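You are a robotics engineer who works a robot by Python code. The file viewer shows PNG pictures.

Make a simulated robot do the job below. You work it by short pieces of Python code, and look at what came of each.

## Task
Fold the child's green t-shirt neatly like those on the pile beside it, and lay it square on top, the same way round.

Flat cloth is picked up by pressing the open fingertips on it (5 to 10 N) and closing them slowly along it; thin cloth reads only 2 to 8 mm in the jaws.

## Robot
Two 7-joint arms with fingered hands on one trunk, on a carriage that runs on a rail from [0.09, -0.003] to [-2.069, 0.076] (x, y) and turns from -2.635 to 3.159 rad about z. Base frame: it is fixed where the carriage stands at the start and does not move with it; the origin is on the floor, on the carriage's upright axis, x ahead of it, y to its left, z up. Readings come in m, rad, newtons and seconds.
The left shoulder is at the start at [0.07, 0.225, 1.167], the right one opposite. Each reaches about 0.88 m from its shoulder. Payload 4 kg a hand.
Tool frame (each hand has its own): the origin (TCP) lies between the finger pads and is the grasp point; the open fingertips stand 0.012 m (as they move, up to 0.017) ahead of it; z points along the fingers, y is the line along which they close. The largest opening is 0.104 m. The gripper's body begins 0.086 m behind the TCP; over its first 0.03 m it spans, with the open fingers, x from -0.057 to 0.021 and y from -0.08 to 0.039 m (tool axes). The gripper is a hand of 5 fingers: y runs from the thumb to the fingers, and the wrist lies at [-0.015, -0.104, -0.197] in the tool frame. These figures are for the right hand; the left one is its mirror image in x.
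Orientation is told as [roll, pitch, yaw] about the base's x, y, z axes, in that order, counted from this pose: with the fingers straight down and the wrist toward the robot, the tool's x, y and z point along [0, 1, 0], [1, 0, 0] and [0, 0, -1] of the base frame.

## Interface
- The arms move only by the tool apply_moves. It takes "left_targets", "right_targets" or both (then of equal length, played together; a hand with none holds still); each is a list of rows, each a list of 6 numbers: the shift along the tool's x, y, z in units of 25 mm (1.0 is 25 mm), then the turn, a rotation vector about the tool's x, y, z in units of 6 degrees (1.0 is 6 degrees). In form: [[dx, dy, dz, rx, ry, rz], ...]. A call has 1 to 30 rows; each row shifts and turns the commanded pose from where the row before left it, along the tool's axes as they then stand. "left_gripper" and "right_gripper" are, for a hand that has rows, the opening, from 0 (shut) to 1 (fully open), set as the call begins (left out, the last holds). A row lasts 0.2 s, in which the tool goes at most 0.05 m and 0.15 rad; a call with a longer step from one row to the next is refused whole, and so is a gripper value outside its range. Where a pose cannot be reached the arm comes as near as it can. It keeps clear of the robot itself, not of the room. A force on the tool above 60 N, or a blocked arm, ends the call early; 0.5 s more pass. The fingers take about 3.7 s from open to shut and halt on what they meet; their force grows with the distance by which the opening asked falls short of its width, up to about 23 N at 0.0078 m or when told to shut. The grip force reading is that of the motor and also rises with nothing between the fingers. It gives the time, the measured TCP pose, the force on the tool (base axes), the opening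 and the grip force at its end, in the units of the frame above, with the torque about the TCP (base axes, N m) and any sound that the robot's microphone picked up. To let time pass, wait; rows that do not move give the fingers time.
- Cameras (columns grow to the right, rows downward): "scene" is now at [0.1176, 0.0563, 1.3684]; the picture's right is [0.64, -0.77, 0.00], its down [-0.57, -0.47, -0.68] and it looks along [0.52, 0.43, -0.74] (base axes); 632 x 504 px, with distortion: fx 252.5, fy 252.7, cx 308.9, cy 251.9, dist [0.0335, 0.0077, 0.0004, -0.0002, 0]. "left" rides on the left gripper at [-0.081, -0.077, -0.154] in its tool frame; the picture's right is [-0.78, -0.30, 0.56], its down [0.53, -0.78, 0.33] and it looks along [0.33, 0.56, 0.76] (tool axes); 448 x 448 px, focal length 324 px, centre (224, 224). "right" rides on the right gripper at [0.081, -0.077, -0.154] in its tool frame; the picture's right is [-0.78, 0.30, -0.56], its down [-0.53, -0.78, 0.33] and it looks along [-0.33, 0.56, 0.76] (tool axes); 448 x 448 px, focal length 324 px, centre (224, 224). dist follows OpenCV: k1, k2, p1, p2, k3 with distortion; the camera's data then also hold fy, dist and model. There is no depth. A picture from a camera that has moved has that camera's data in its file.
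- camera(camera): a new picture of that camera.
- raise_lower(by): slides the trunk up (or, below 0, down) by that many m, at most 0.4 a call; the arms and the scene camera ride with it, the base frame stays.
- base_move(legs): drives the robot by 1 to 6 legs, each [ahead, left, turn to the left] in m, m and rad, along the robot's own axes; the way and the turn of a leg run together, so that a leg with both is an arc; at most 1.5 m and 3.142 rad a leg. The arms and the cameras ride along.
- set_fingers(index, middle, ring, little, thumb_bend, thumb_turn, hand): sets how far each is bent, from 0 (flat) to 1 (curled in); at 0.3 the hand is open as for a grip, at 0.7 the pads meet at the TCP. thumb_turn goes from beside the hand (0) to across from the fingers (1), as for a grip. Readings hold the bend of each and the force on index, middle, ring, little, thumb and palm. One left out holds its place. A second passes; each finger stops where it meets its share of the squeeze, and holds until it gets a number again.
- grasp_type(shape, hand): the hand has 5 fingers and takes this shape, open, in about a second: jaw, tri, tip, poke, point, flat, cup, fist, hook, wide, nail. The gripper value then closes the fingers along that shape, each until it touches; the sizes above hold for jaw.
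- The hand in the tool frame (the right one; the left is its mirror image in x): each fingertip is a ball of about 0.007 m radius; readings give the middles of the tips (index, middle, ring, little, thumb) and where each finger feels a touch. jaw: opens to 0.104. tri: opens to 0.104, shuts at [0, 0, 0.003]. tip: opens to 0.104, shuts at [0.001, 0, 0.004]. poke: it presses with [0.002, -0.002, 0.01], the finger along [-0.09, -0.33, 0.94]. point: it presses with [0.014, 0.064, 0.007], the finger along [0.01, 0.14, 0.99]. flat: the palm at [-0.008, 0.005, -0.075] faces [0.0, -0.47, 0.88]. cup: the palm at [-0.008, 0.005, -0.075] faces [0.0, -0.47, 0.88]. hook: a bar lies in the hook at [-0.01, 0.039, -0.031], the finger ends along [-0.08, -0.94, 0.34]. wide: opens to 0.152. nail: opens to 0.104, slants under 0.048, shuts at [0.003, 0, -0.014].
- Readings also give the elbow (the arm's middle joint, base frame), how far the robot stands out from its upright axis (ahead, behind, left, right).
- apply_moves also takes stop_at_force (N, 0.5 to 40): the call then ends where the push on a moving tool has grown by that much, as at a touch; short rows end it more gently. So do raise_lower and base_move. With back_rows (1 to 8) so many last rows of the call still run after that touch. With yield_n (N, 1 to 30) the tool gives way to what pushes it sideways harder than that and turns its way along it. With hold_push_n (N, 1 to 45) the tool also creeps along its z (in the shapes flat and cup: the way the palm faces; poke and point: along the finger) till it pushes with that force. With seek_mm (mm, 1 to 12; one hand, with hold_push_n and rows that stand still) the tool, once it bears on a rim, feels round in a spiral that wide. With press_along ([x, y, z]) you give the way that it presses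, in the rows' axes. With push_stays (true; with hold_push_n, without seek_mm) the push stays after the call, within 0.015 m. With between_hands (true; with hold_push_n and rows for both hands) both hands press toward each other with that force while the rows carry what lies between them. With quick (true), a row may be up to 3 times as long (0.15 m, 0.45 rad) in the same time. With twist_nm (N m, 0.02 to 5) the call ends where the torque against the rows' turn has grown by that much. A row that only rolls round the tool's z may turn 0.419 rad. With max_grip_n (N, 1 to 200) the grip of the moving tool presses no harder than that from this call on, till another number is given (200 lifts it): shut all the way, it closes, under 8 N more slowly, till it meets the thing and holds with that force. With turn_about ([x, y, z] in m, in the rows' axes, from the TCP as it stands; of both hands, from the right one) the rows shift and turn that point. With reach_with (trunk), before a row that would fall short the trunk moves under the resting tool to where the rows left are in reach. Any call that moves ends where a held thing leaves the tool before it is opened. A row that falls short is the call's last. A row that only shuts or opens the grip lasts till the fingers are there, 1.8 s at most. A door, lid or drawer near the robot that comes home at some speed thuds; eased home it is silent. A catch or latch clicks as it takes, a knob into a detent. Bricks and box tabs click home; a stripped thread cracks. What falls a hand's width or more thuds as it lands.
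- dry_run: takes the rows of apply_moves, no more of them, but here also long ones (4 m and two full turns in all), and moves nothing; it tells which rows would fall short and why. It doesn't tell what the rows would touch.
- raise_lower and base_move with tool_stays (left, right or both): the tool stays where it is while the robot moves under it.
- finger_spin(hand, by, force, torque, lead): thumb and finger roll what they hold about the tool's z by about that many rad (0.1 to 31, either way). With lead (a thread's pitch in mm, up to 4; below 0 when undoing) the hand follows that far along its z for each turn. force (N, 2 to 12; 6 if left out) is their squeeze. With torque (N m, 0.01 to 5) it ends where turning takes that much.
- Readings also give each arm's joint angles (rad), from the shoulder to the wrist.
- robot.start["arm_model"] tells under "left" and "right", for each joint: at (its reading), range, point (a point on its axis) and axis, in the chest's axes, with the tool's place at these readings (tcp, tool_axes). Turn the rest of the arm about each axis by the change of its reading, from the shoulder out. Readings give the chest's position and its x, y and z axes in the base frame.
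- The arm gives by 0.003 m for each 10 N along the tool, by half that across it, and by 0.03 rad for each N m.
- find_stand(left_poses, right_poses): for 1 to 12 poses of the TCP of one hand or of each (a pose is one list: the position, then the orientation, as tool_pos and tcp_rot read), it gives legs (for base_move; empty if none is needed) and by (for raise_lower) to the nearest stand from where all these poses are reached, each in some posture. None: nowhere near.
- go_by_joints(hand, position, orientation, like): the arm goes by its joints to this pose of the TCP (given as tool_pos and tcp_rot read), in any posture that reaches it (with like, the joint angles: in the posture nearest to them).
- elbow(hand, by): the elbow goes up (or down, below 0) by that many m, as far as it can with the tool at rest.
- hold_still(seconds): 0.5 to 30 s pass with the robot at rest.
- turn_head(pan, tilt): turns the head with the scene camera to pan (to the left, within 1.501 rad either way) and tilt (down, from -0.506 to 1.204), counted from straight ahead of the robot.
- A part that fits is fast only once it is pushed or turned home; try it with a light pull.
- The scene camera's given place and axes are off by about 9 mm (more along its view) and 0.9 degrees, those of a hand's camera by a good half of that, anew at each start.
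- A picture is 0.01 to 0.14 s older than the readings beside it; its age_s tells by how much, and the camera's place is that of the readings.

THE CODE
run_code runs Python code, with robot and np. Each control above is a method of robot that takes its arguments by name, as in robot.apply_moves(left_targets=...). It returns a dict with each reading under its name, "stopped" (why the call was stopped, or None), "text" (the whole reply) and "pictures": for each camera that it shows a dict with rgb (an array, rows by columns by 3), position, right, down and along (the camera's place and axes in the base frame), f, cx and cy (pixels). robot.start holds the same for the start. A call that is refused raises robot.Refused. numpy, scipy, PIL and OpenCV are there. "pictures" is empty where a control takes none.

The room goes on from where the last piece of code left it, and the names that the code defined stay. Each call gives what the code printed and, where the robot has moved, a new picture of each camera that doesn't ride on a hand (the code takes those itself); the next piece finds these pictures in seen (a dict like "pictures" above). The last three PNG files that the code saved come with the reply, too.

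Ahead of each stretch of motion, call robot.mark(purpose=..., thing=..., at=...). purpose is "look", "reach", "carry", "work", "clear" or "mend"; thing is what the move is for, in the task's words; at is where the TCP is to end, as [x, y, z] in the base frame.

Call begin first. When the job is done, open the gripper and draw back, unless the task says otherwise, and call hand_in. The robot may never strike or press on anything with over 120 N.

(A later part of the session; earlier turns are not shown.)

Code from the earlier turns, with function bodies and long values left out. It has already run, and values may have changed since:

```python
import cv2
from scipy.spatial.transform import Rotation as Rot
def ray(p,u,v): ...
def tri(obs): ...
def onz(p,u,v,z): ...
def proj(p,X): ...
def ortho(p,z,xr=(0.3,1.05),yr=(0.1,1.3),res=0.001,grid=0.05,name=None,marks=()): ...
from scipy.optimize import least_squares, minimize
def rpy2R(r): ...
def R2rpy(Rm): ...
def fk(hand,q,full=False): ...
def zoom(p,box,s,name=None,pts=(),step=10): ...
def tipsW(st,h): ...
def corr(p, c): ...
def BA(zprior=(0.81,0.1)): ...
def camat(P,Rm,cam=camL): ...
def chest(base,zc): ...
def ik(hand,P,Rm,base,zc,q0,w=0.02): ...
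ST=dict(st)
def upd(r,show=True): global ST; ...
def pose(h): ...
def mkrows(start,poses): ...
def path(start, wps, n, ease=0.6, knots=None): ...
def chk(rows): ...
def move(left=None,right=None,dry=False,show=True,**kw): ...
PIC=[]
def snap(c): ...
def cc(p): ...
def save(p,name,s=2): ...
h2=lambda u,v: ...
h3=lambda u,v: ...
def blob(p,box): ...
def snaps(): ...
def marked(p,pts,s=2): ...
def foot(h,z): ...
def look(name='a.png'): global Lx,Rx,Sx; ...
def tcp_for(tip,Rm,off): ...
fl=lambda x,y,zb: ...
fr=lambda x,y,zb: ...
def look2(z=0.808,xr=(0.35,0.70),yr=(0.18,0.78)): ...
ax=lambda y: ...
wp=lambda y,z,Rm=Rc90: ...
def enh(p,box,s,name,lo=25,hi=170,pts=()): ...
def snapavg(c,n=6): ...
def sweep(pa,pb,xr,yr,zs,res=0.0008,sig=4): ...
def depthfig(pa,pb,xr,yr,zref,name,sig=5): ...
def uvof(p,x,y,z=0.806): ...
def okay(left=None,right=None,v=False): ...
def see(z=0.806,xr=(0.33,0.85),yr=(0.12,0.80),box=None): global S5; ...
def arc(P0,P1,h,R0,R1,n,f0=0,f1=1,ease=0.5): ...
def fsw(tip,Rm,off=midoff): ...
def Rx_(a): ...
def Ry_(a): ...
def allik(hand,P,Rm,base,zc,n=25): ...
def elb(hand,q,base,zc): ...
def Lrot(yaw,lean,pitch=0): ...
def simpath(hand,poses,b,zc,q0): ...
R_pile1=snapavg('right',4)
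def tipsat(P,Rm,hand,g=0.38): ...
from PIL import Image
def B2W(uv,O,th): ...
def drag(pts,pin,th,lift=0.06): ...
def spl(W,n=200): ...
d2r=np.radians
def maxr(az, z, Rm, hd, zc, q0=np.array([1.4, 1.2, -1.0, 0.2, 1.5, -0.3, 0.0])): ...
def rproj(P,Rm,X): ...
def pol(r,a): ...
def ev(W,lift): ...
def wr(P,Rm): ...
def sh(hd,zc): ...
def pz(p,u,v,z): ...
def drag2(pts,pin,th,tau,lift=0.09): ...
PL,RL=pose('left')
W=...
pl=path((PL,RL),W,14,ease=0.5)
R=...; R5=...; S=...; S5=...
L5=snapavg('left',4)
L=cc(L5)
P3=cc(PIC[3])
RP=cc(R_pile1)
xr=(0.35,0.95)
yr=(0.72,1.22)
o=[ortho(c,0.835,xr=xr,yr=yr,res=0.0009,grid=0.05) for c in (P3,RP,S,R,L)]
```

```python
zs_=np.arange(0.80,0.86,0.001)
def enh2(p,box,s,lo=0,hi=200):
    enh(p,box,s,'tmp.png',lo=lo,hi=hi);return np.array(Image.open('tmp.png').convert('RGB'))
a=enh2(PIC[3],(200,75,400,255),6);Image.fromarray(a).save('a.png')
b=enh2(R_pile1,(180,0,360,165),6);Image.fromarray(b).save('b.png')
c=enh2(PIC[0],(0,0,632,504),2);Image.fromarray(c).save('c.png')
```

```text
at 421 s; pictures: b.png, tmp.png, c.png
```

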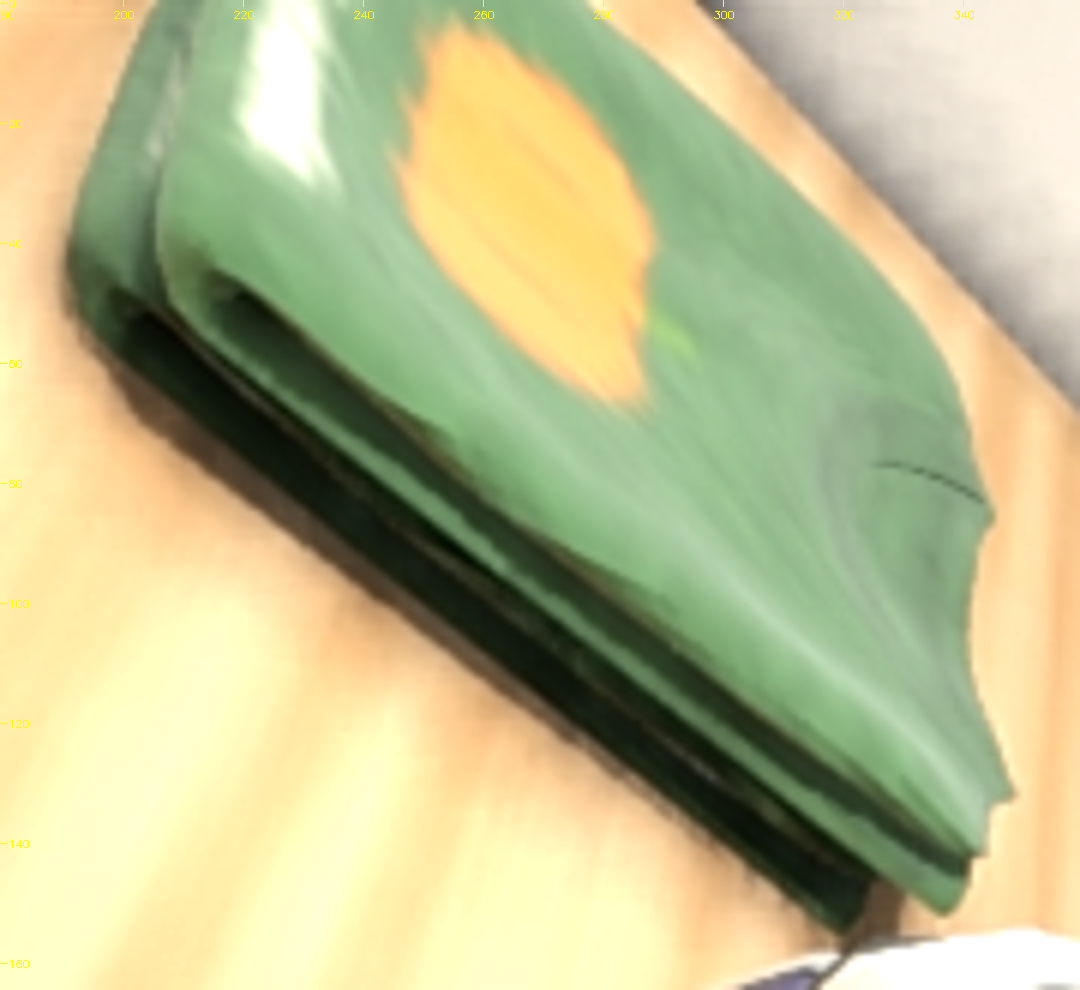

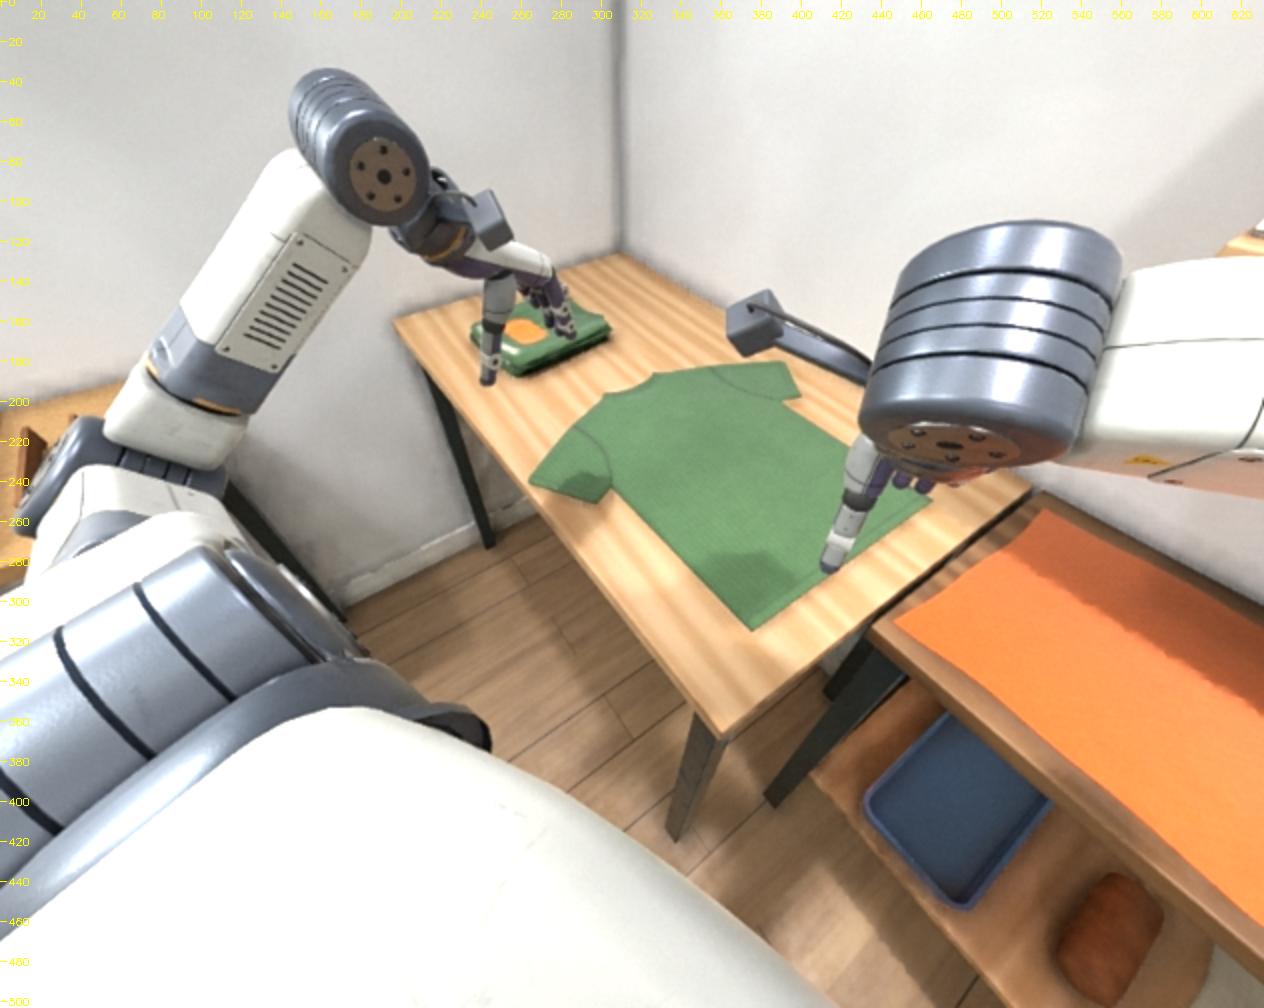

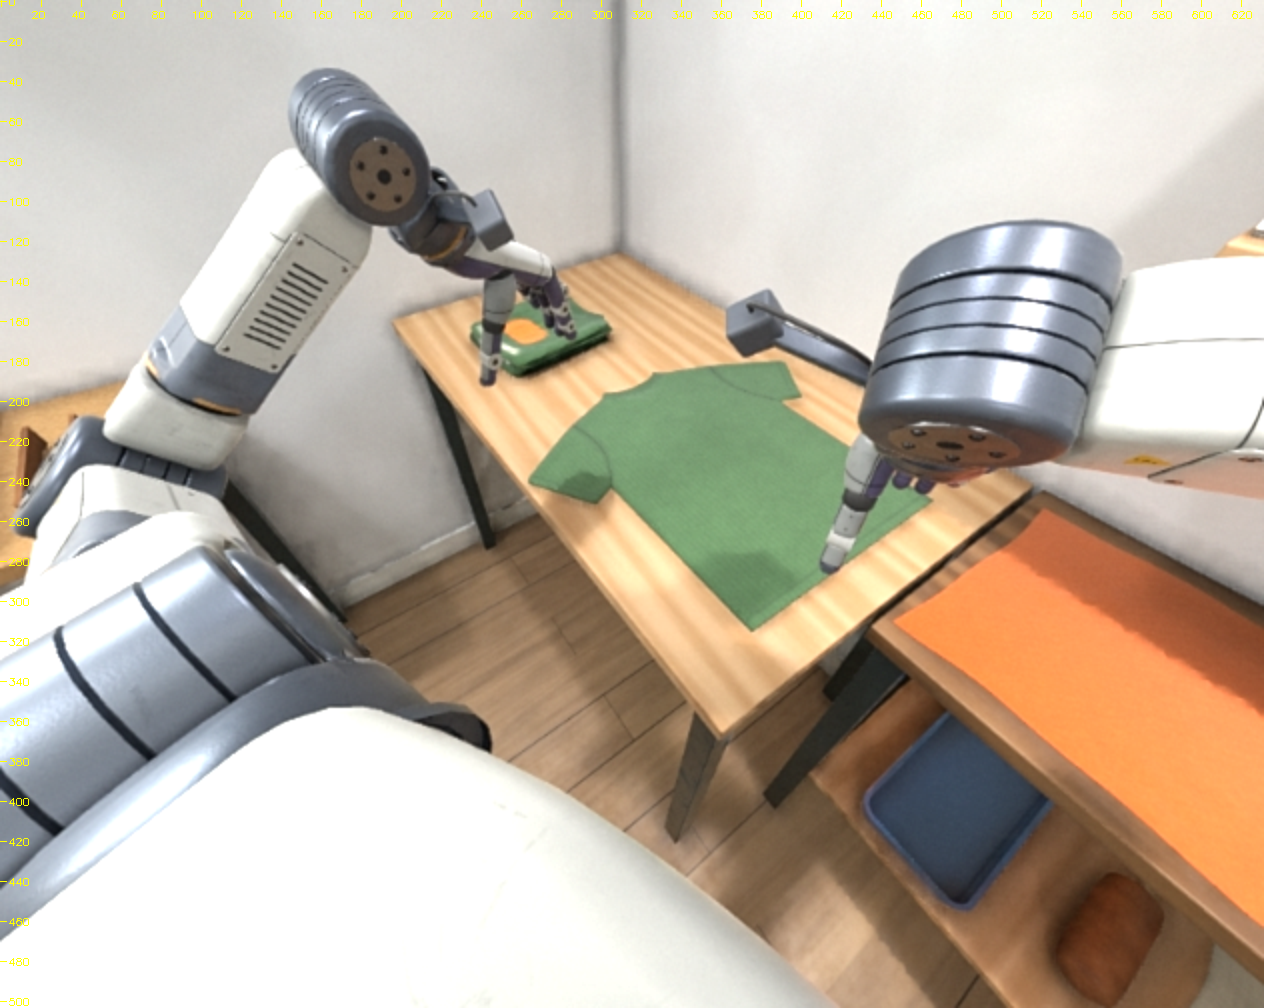

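```python
def masks(im):
    a=im.astype(float);r,g,b=a[...,0],a[...,1],a[...,2]
    org=(r>1.45*g)&(r>2.3*b)&(r>130);grn=(g>r*1.05)&(g>b*1.08)
    return org,grn
# heights of some features in the original pose
print('stem',tri([(P3,290,148),(RP,295,59)]))
print('neck r',tri([(P3,356.5,89),(RP,348.5,132)]),'neck l',tri([(P3,299.5,92.5),(RP,345,85.5)]))
print('sh r top',tri([(P3,376,97),(RP,343.5,141.5)]),'hem r',tri([(P3,384,101),(RP,337,151)]))
print('k end',tri([(P3,280,213),(RP,228,28)]))
org,grn=masks(PIC[3]['rgb'])
org[:140]=0;org[200:]=0;org[:,:235]=0;org[:,310:]=0
cn=max(cv2.findContours(org.astype(np.uint8),0,1)[0],key=len)[:,0]
PUMP=np.array([pz(P3,u,v,0.8365) for u,v in cn[::2]])
# top shirt outline (P3 pixels)
OUT=[(213.5,200,0.830),(216,194,0.834),(228,172,0.836),(243,146,0.835),(260,118,0.833),(270,105,0.832),(282,99,0.832),(299.5,92.5,0.831),(305,96,0.83),(335,96.5,0.83),(350,94,0.83),(356.5,89,0.831),(376,97,0.832),(384,101,0.823),(345,165,0.824),(303,229,0.826),(294,233,0.826),(255,221,0.827)]
OUT=np.array([pz(P3,*o) for o in OUT]);print(OUT.round(3))
C0=np.array([0.63,0.953,0.827])
def xf(X,p): return (X-C0)@Rot.from_euler('xyz',p[3:]).as_matrix().T+C0+p[:3]
def dens(X,n=12): 
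    Y=np.vstack([X,X[:1]]);return np.vstack([np.linspace(a,b,n,endpoint=False) for a,b in zip(Y[:-1],Y[1:])])
OUTd=dens(OUT);PUMPd=dens(PUMP,3);LIT=pz(P3,234,197,0.838)
obs=[(S,PUMPd,[(129.5,222.5),(132,219),(137,216.7),(143,215.7),(147,215.9),(132,225),(136,226.3),(141,226.8)],1),
     (S,OUTd,[(106,228),(112,224.5),(122,218.5),(132,212),(143,206),(112,232),(120,234.7),(128,236)],0.7),
     (L,OUTd,[(224,331),(190,376),(160,420),(141,446)],0.3),
     (L,PUMPd,[(161,446),(172,435),(185,427.5),(190,438)],0.3),
     (R,OUTd,[(157.5,51),(163,56.5),(172,62)],0.5)]
STEM=tri([(P3,290,148),(RP,295,59)])[0]
def res(p,flat=False):
    o=[]
    for c,X,px,w in obs:
        uv=proj(c,xf(X,p));o+=[w*np.linalg.norm(uv-np.array(q),axis=1).min() for q in px]
    o+=list(proj(S,xf(LIT[None],p))[0]-[119.5,227.5]);o+=list(0.3*(proj(L,xf(STEM[None],p))[0]-[209,425]))
    k=300 if flat else 3
    return np.r_[o,p[2]*k*10,p[3]*k,p[4]*k]
for flat in (True,False):
    s=least_squares(res,[-0.09,0.03,0,0,0,0.2],args=(flat,),diff_step=1e-3,x_scale=[1,1,1,10,10,10]);print(s.x[:3].round(4),np.degrees(s.x[3:]).round(1),np.abs(s.fun).round(1))
pT=s.x
def ov(c,raw,box,sc,name,sets):
    enh(raw,box,sc,name,lo=0,hi=190);im=np.array(Image.open(name).convert('RGB'))
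    for X,col in sets:
        for u,v in proj(c,X): cv2.circle(im,(int((u-box[0]+0.5)*sc),int((v-box[1]+0.5)*sc)),1,col,-1)
    Image.fromarray(im).save(name)
sets=[(xf(OUTd,pT),(255,0,0)),(xf(PUMPd,pT),(0,0,255)),(OUTd,(255,255,0))]
ov(S,S5,(85,160,265,255),7,'a.png',sets);ov(R,R5,(130,10,270,125),8,'b.png',sets);ov(L,L5,(100,250,448,448),3,'c.png',sets)
```

```text
stem (array([0.6423, 0.9491, 0.8344]), [np.float64(0.00010723986901001649), np.float64(0.00010723986900995798)])
neck r (array([0.7663, 0.9171, 0.825 ]), [np.float64(0.000550146626832364), np.float64(0.0005501466268325166)]) neck l (array([0.7554, 1.0246, 0.8256]), [np.float64(0.0005208766624676079), np.float64(0.0005208766624674065)])
sh r top (array([0.7439, 0.8682, 0.8349]), [np.float64(0.0006593638807679218), np.float64(0.0006593638807677083)]) hem r (array([0.7492, 0.8644, 0.8211]), [np.float64(0.0013654186793979005), np.float64(0.0013654186793981594)])
k end (array([0.5435, 0.8858, 0.8362]), [np.float64(0.0001809492683798678), np.float64(0.0001809492683798474)])
[[0.517 1.034 0.83 ]
 [0.527 1.033 0.834]
 [0.571 1.041 0.836]
 [0.626 1.052 0.835]
 [0.689 1.065 0.833]
 [0.72  1.066 0.832]
 [0.735 1.046 0.832]
 [0.751 1.018 0.831]
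 [0.745 1.001 0.83 ]
 [0.747 0.94  0.83 ]
 [0.753 0.917 0.83 ]
 [0.761 0.911 0.831]
 [0.747 0.871 0.832]
 [0.749 0.863 0.823]
 [0.642 0.853 0.824]
 [0.54  0.847 0.826]
 [0.53  0.855 0.826]
 [0.519 0.925 0.827]]
[-0.0864  0.0418 -0.0003] [ 0.1 -0.2 16.1] [0.3 0.2 0.4 0.2 0.4 1.5 2.1 2.2 0.7 1.5 1.1 0.2 0.4 1.5 2.  1.8 1.6 1.1 0.8 0.5 0.2 0.7 1.9 1.6 1.4 1.8 1.8 0.5 1.8 0.6 0.7 0.9 0.4 1.3]
[-0.0854  0.0457 -0.0013] [ 1.5 -5.4 13.7] [0.2 0.2 0.5 0.2 0.5 0.2 0.6 0.4 0.2 0.6 0.9 0.6 0.9 0.4 0.8 0.5 0.6 0.6 0.6 0.9 0.8 0.4 0.5 0.6 0.5 0.3 0.7 0.1 0.1 0.7 0.2 0.  0.1 0.3]
at 421 s; pictures: a.png, b.png, c.png
```

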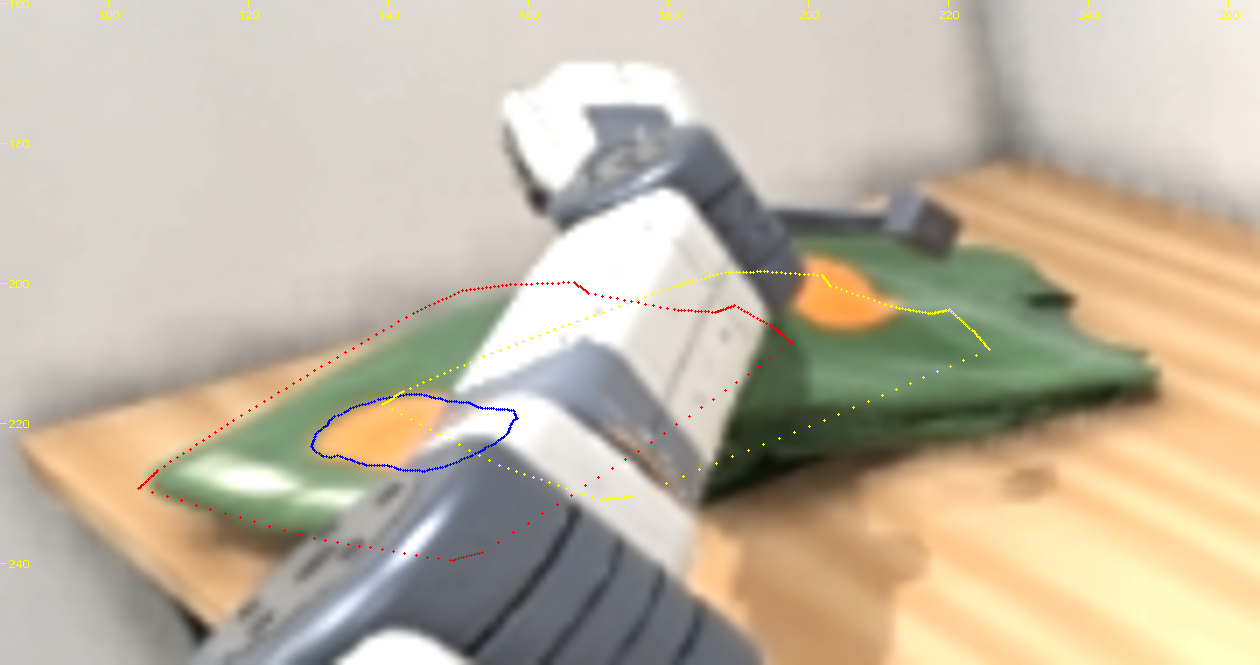

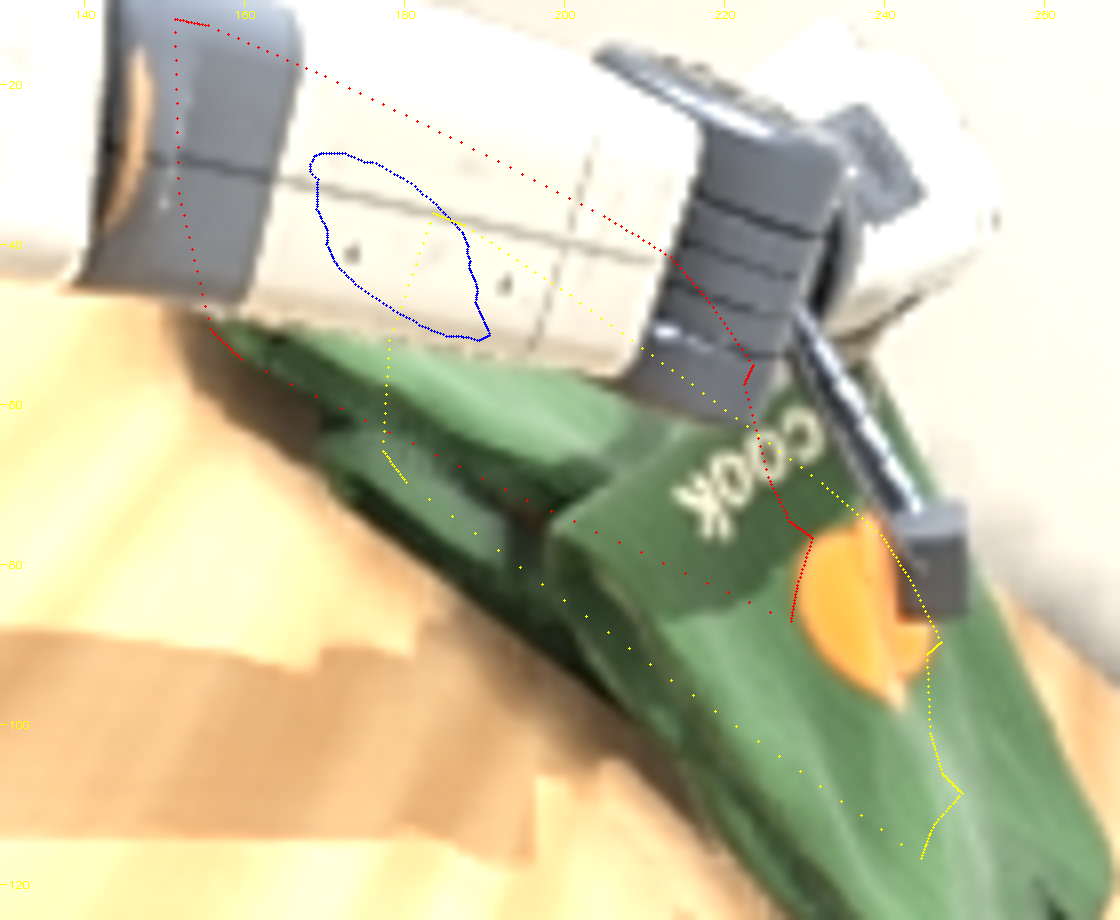

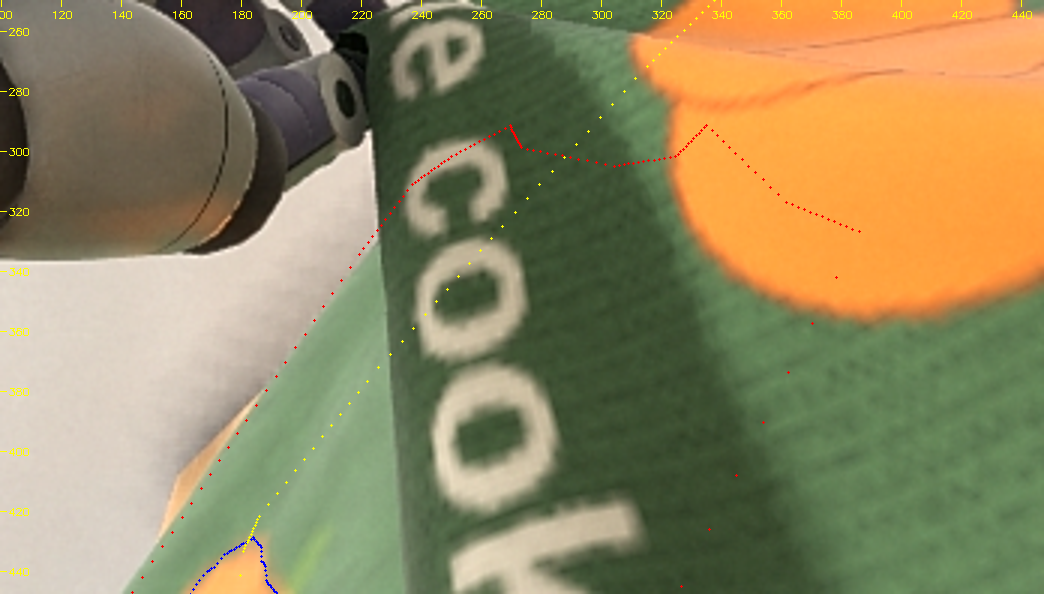

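```python
PL,RL=pose('left')
W=[(np.array([0.664,0.934,0.918]),Lrot(d2r(67),d2r(10),d2r(-47))),
   (np.array([0.695,0.895,0.965]),Lrot(d2r(63),d2r(10),d2r(-46))),
   (np.array([0.722,0.860,1.01]),Lrot(d2r(60),d2r(10),d2r(-46)))]
pl=path((PL,RL),W,16,ease=0.6)
print(chk(mkrows((PL,RL),pl)),np.round([np.linalg.norm(wr(*p)-sh(-0.146,0.982)) for p in pl],3))
if okay(left=pl):
    robot.mark(purpose='mend',thing="green t-shirt (lift it off the shifted pile shirt)",at=[float(x) for x in pl[-1][0]])
    r=move(left=pl)
    look();print(ST['left_elbow'])
    S5=snapavg('scene',6);R5=snapavg('right',4);S,R=cc(S5),cc(R5)
    enh(S5,(85,120,275,255),6,'b.png',lo=10,hi=190)
    enh(R5,(130,0,320,170),6,'c.png',lo=10,hi=200)
```

```text
(np.float64(0.015), np.float64(0.015)) [0.658 0.657 0.656 0.655 0.653 0.65  0.648 0.645 0.643 0.641 0.639 0.638 0.637 0.636 0.635 0.635]
t 427.1 stopped: None base [0.0902, 0.0004, -0.146] chest [0.0897, -0.0031, 0.9825]
  left [0.7222, 0.8603, 1.0103] [0.248, -0.794, 0.869] F [-0.1, -0.3, -0.8] w 0.0 g 23.1 ff [0.0, 0.1, 0.0, 0.0, 0.1, 0.0] q [1.363, 1.243, -0.702, 0.695, 0.093, -0.698, 0.651]
  right [0.5518, 0.1352, 1.0493] [0.003, -0.251, 1.44] F [-1.2, 0.8, 0.2] w 0.0319 g 0.1 ff [0.1, 0.0, 0.1, 0.0, 0.0, 0.1] q [1.602, -0.072, -0.85, 1.41, 1.578, -1.391, -0.098]
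  >> left joints allow a turn about the tool's z of: [0.349, -0.698]
[0.359, 0.506, 0.972]
at 432 s; pictures: scene, a.png, b.png, c.png
```

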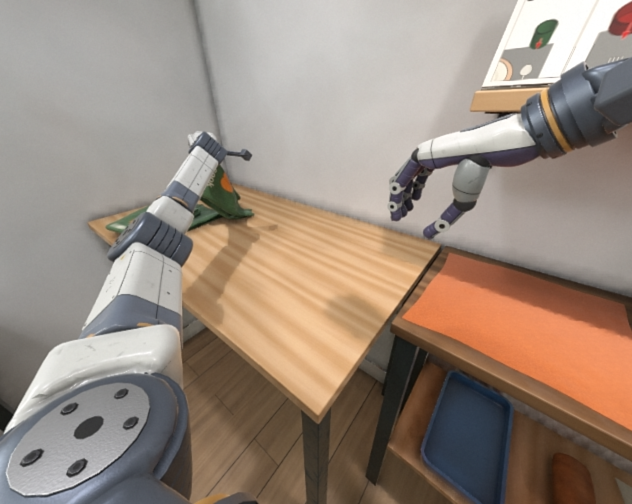

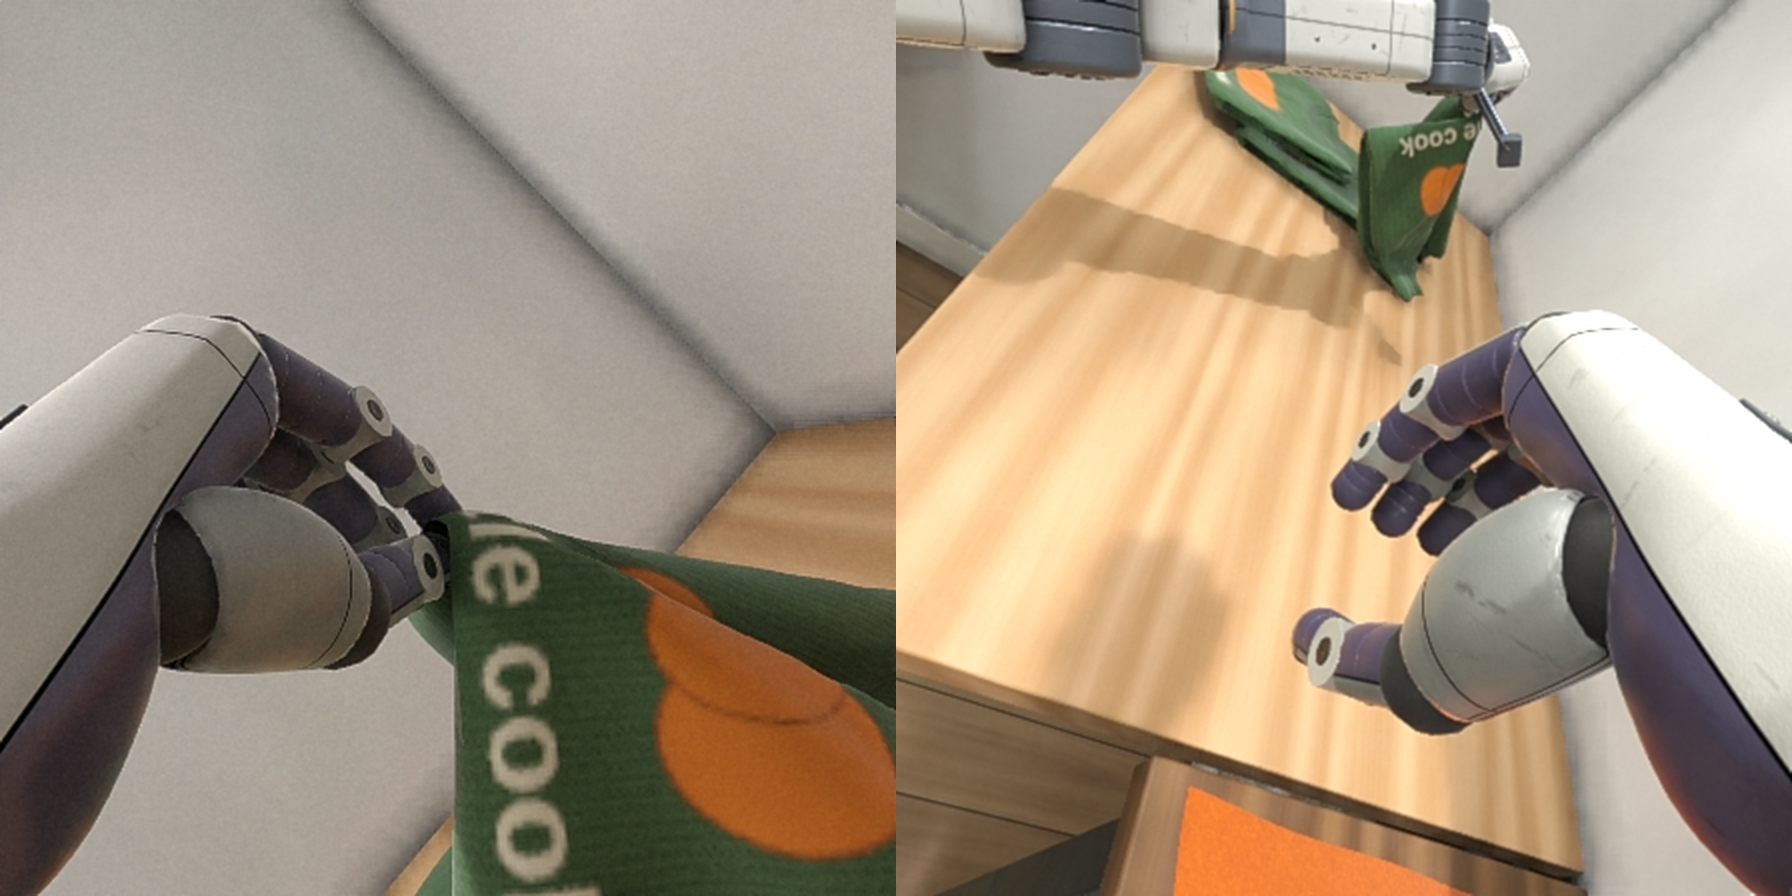

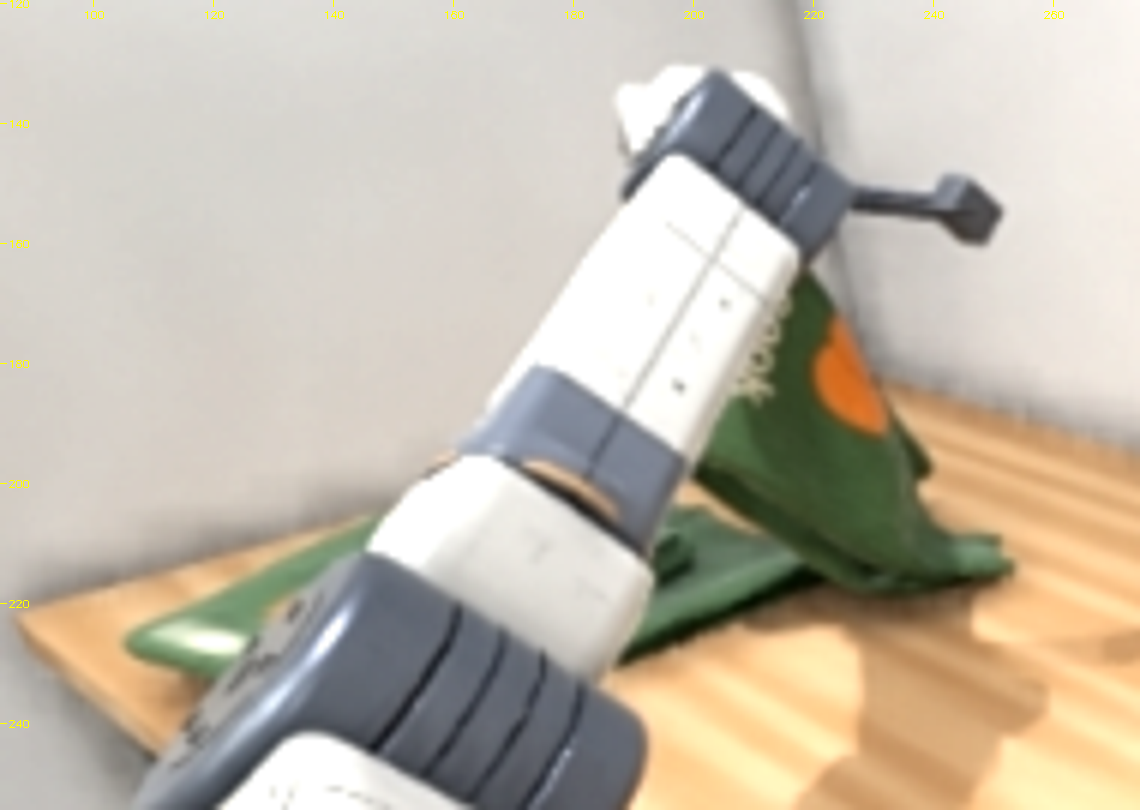

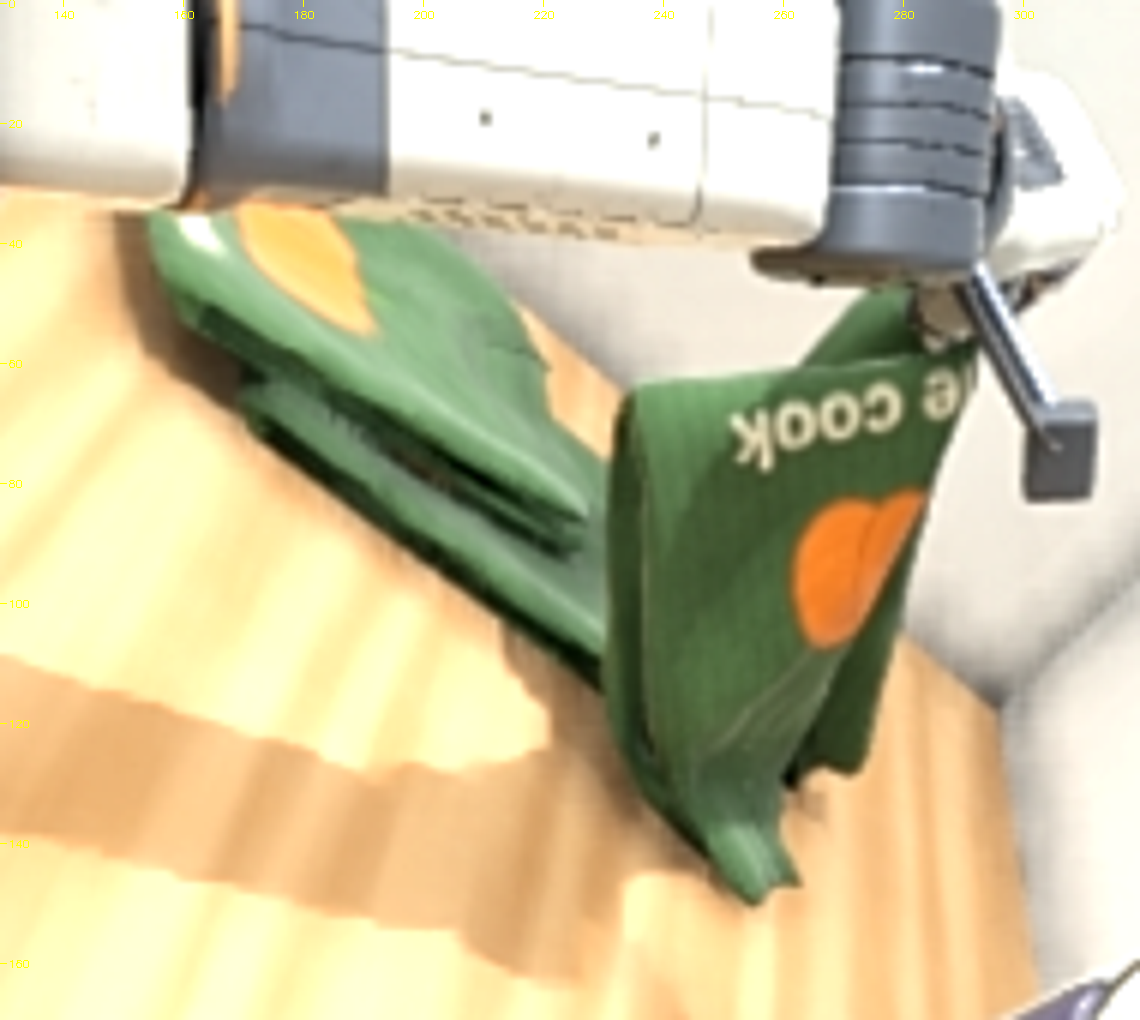

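```python
PL,RL=pose('left')
W=[(np.array([0.758,0.805,1.058]),Lrot(d2r(50),d2r(12),d2r(-38))),
   (np.array([0.795,0.735,1.082]),Lrot(d2r(38),d2r(15),d2r(-28))),
   (np.array([0.825,0.665,1.083]),Lrot(d2r(30),d2r(15),d2r(-22)))]
pl=path((PL,RL),W,18,ease=0.7)
print(chk(mkrows((PL,RL),pl)),np.round([np.linalg.norm(wr(*p)-sh(-0.146,0.982)) for p in pl],3))
if okay(left=pl):
    robot.mark(purpose='mend',thing="green t-shirt (set it aside)",at=[float(x) for x in pl[-1][0]])
    r=move(left=pl)
    look();print(ST['left_elbow'])
    S5=snapavg('scene',4);R5=snapavg('right',3);S,R=cc(S5),cc(R5)
    enh(S5,(85,80,345,255),5,'b.png',lo=10,hi=190)
    enh(R5,(130,0,400,220),5,'c.png',lo=10,hi=200)
```

```text
(np.float64(0.019), np.float64(0.055)) [0.635 0.635 0.636 0.637 0.639 0.64  0.642 0.645 0.648 0.651 0.654 0.655 0.655 0.655 0.655 0.655 0.656 0.656]
t 436.7 stopped: None base [0.0902, 0.0004, -0.146] chest [0.0896, -0.0032, 0.9825]
  left [0.8249, 0.6653, 1.0832] [0.276, -0.361, 0.419] F [-0.2, 0.1, -0.9] w 0.0 g 23.0 ff [0.1, 0.0, 0.0, 0.0, 0.0, 0.0] q [1.908, 0.808, -0.674, 0.346, 0.344, -1.08, -0.155]
  right [0.5517, 0.1352, 1.0494] [0.003, -0.251, 1.44] F [-1.4, 0.8, 0.2] w 0.0319 g 0.0 ff [0.0, 0.1, 0.0, 0.0, 0.1, 0.1] q [1.602, -0.072, -0.85, 1.41, 1.578, -1.391, -0.098]
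  >> left joints allow a turn about the tool's z of: [0.0, -0.698]
[0.449, 0.411, 1.078]
at 438 s; pictures: scene, a.png, b.png, c.png
```

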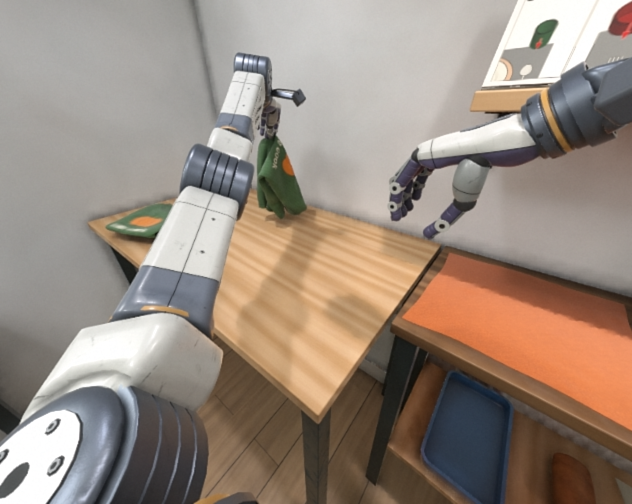

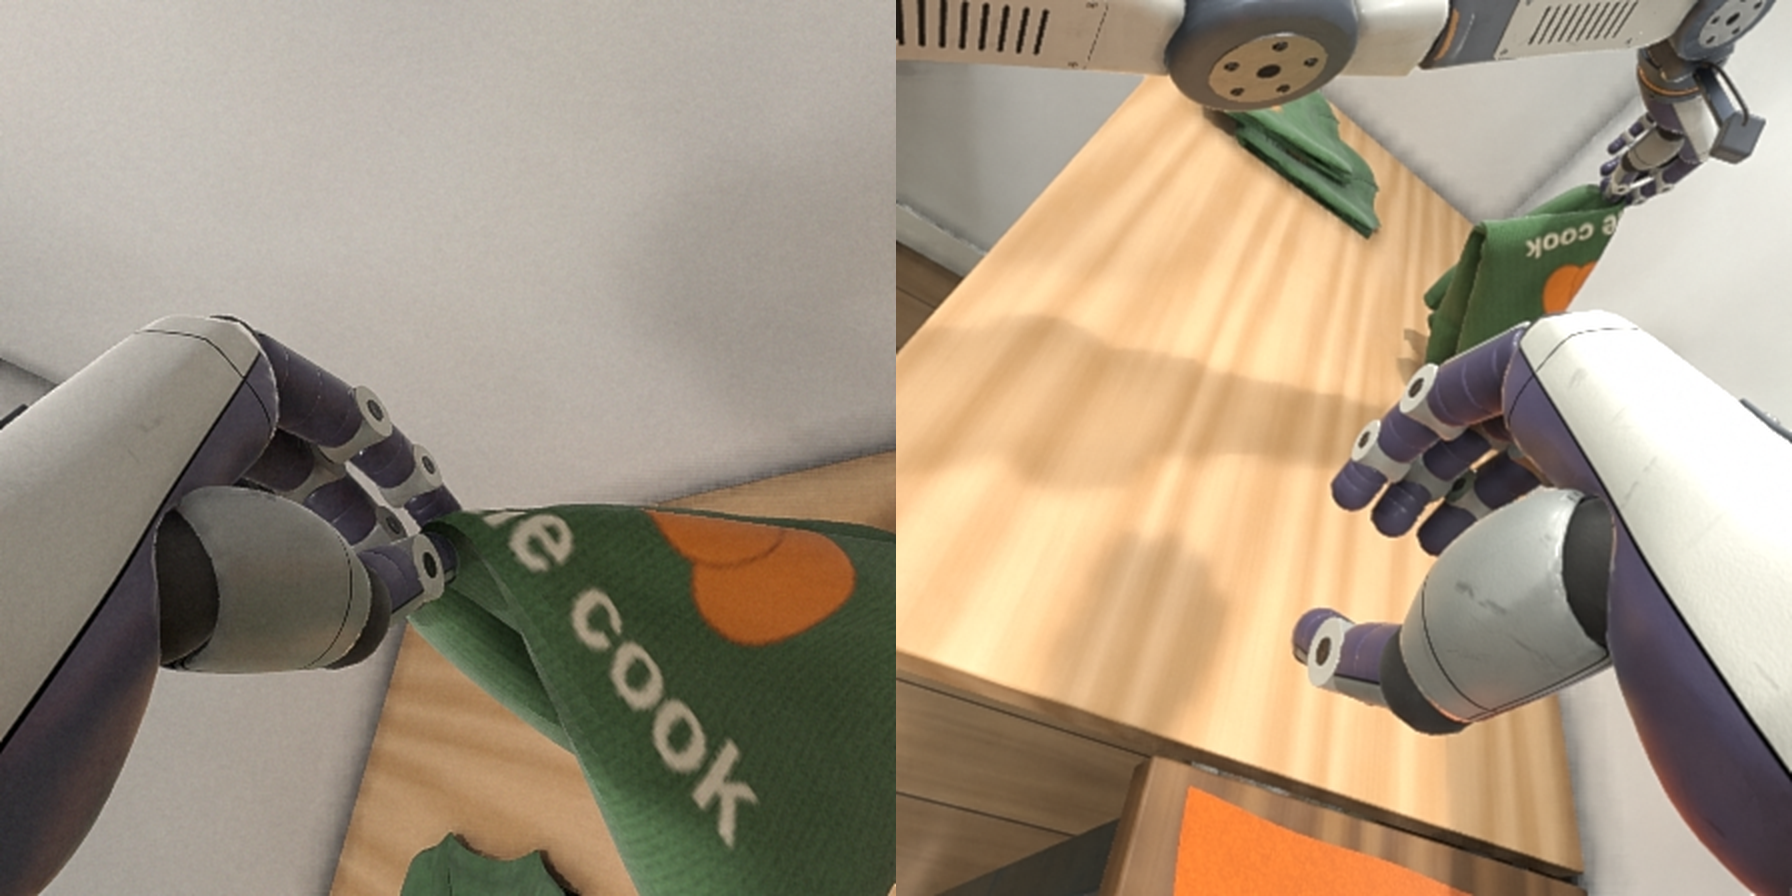

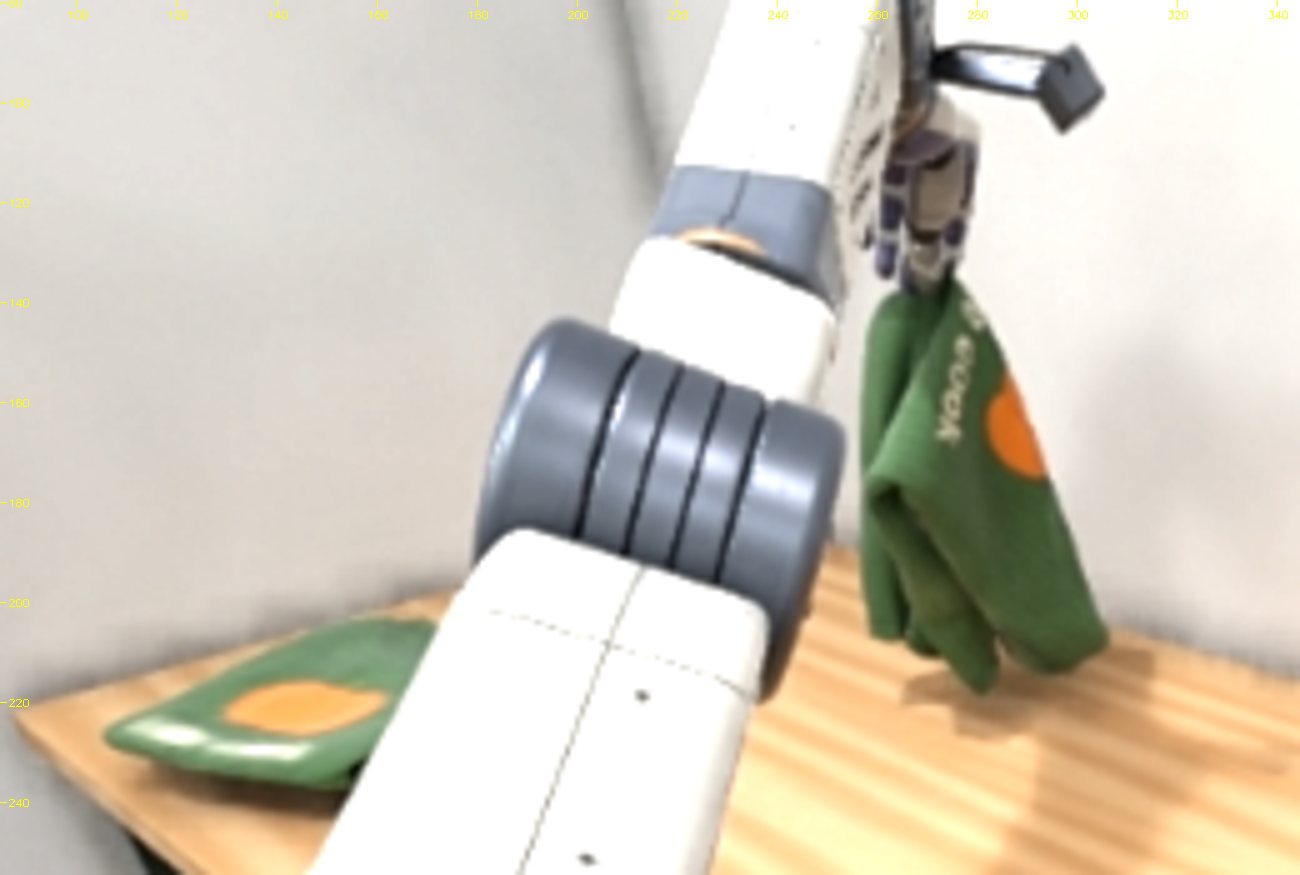

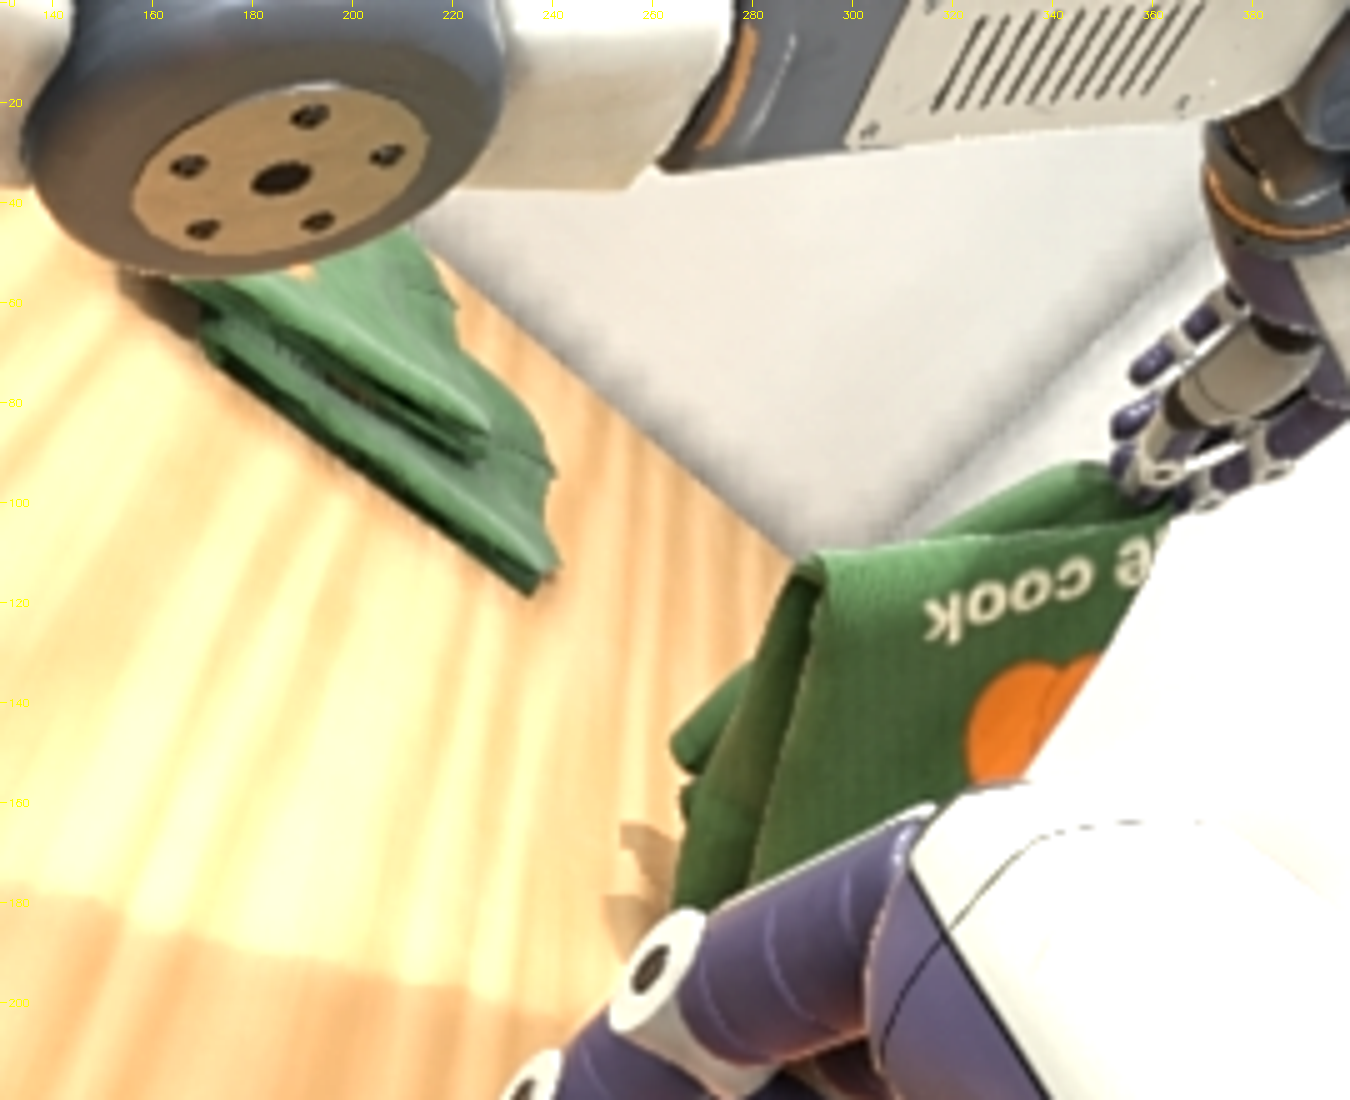

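```python
L5=snapavg('left',2);L=cc(L5)
TP=pose('left')[0]
N_=tri([(S,259,174.5),(R,292,110.5)]);print('N',N_)
print('k',tri([(S,273.5,166),(R,315,121),(L,366,421)]))
print('F',tri([(S,259,141),(R,340,93)]),tri([(L,206,309),(R,340,93)]),tri([(L,206,309),(S,259,141)]))
print('left hem corner',tri([(S,260,206),(R,264,150)]))
for uv in [(281,217.5),(297,213.5),(306,207)]:
    o,d=ray(S,*uv);t=(np.hypot(*(TP[:2]-o[:2])))/np.hypot(*d[:2]);print(uv,(o+d*t).round(3),(o+d*(t-0.05)).round(3))
print('pump',tri([(S,282,163),(R,323,145)]))
enh(S5,(235,120,325,230),9,'a.png',lo=10,hi=150)
```

```text
N (array([0.7317, 0.6326, 0.9921]), [np.float64(0.0020914877623107826), np.float64(0.0020914877623106213)])
k (array([0.7783, 0.6199, 1.0092]), [np.float64(0.0028964071439297047), np.float64(0.002924142659336754), np.float64(0.001595274132360823)])
F (array([0.814 , 0.7059, 1.0627]), [np.float64(0.0053930076735942125), np.float64(0.0053930076735941275)]) (array([0.8258, 0.727 , 1.0532]), [np.float64(0.0004776834501152132), np.float64(0.0004776834501151474)]) (array([0.8203, 0.7104, 1.0648]), [np.float64(0.0028438124572095205), np.float64(0.0028438124572095487)])
left hem corner (array([0.7905, 0.7126, 0.8537]), [np.float64(0.0040479405705609334), np.float64(0.004047940570560706)])
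(281, 217.5) [0.833 0.657 0.812] [0.801 0.625 0.833]
(297, 213.5) [0.873 0.613 0.825] [0.838 0.583 0.845]
(306, 207) [0.894 0.587 0.849] [0.858 0.558 0.868]
pump (array([0.8334, 0.6278, 0.9936]), [np.float64(0.014735707647036033), np.float64(0.014735707647035958)])
at 438 s; pictures: a.png
```

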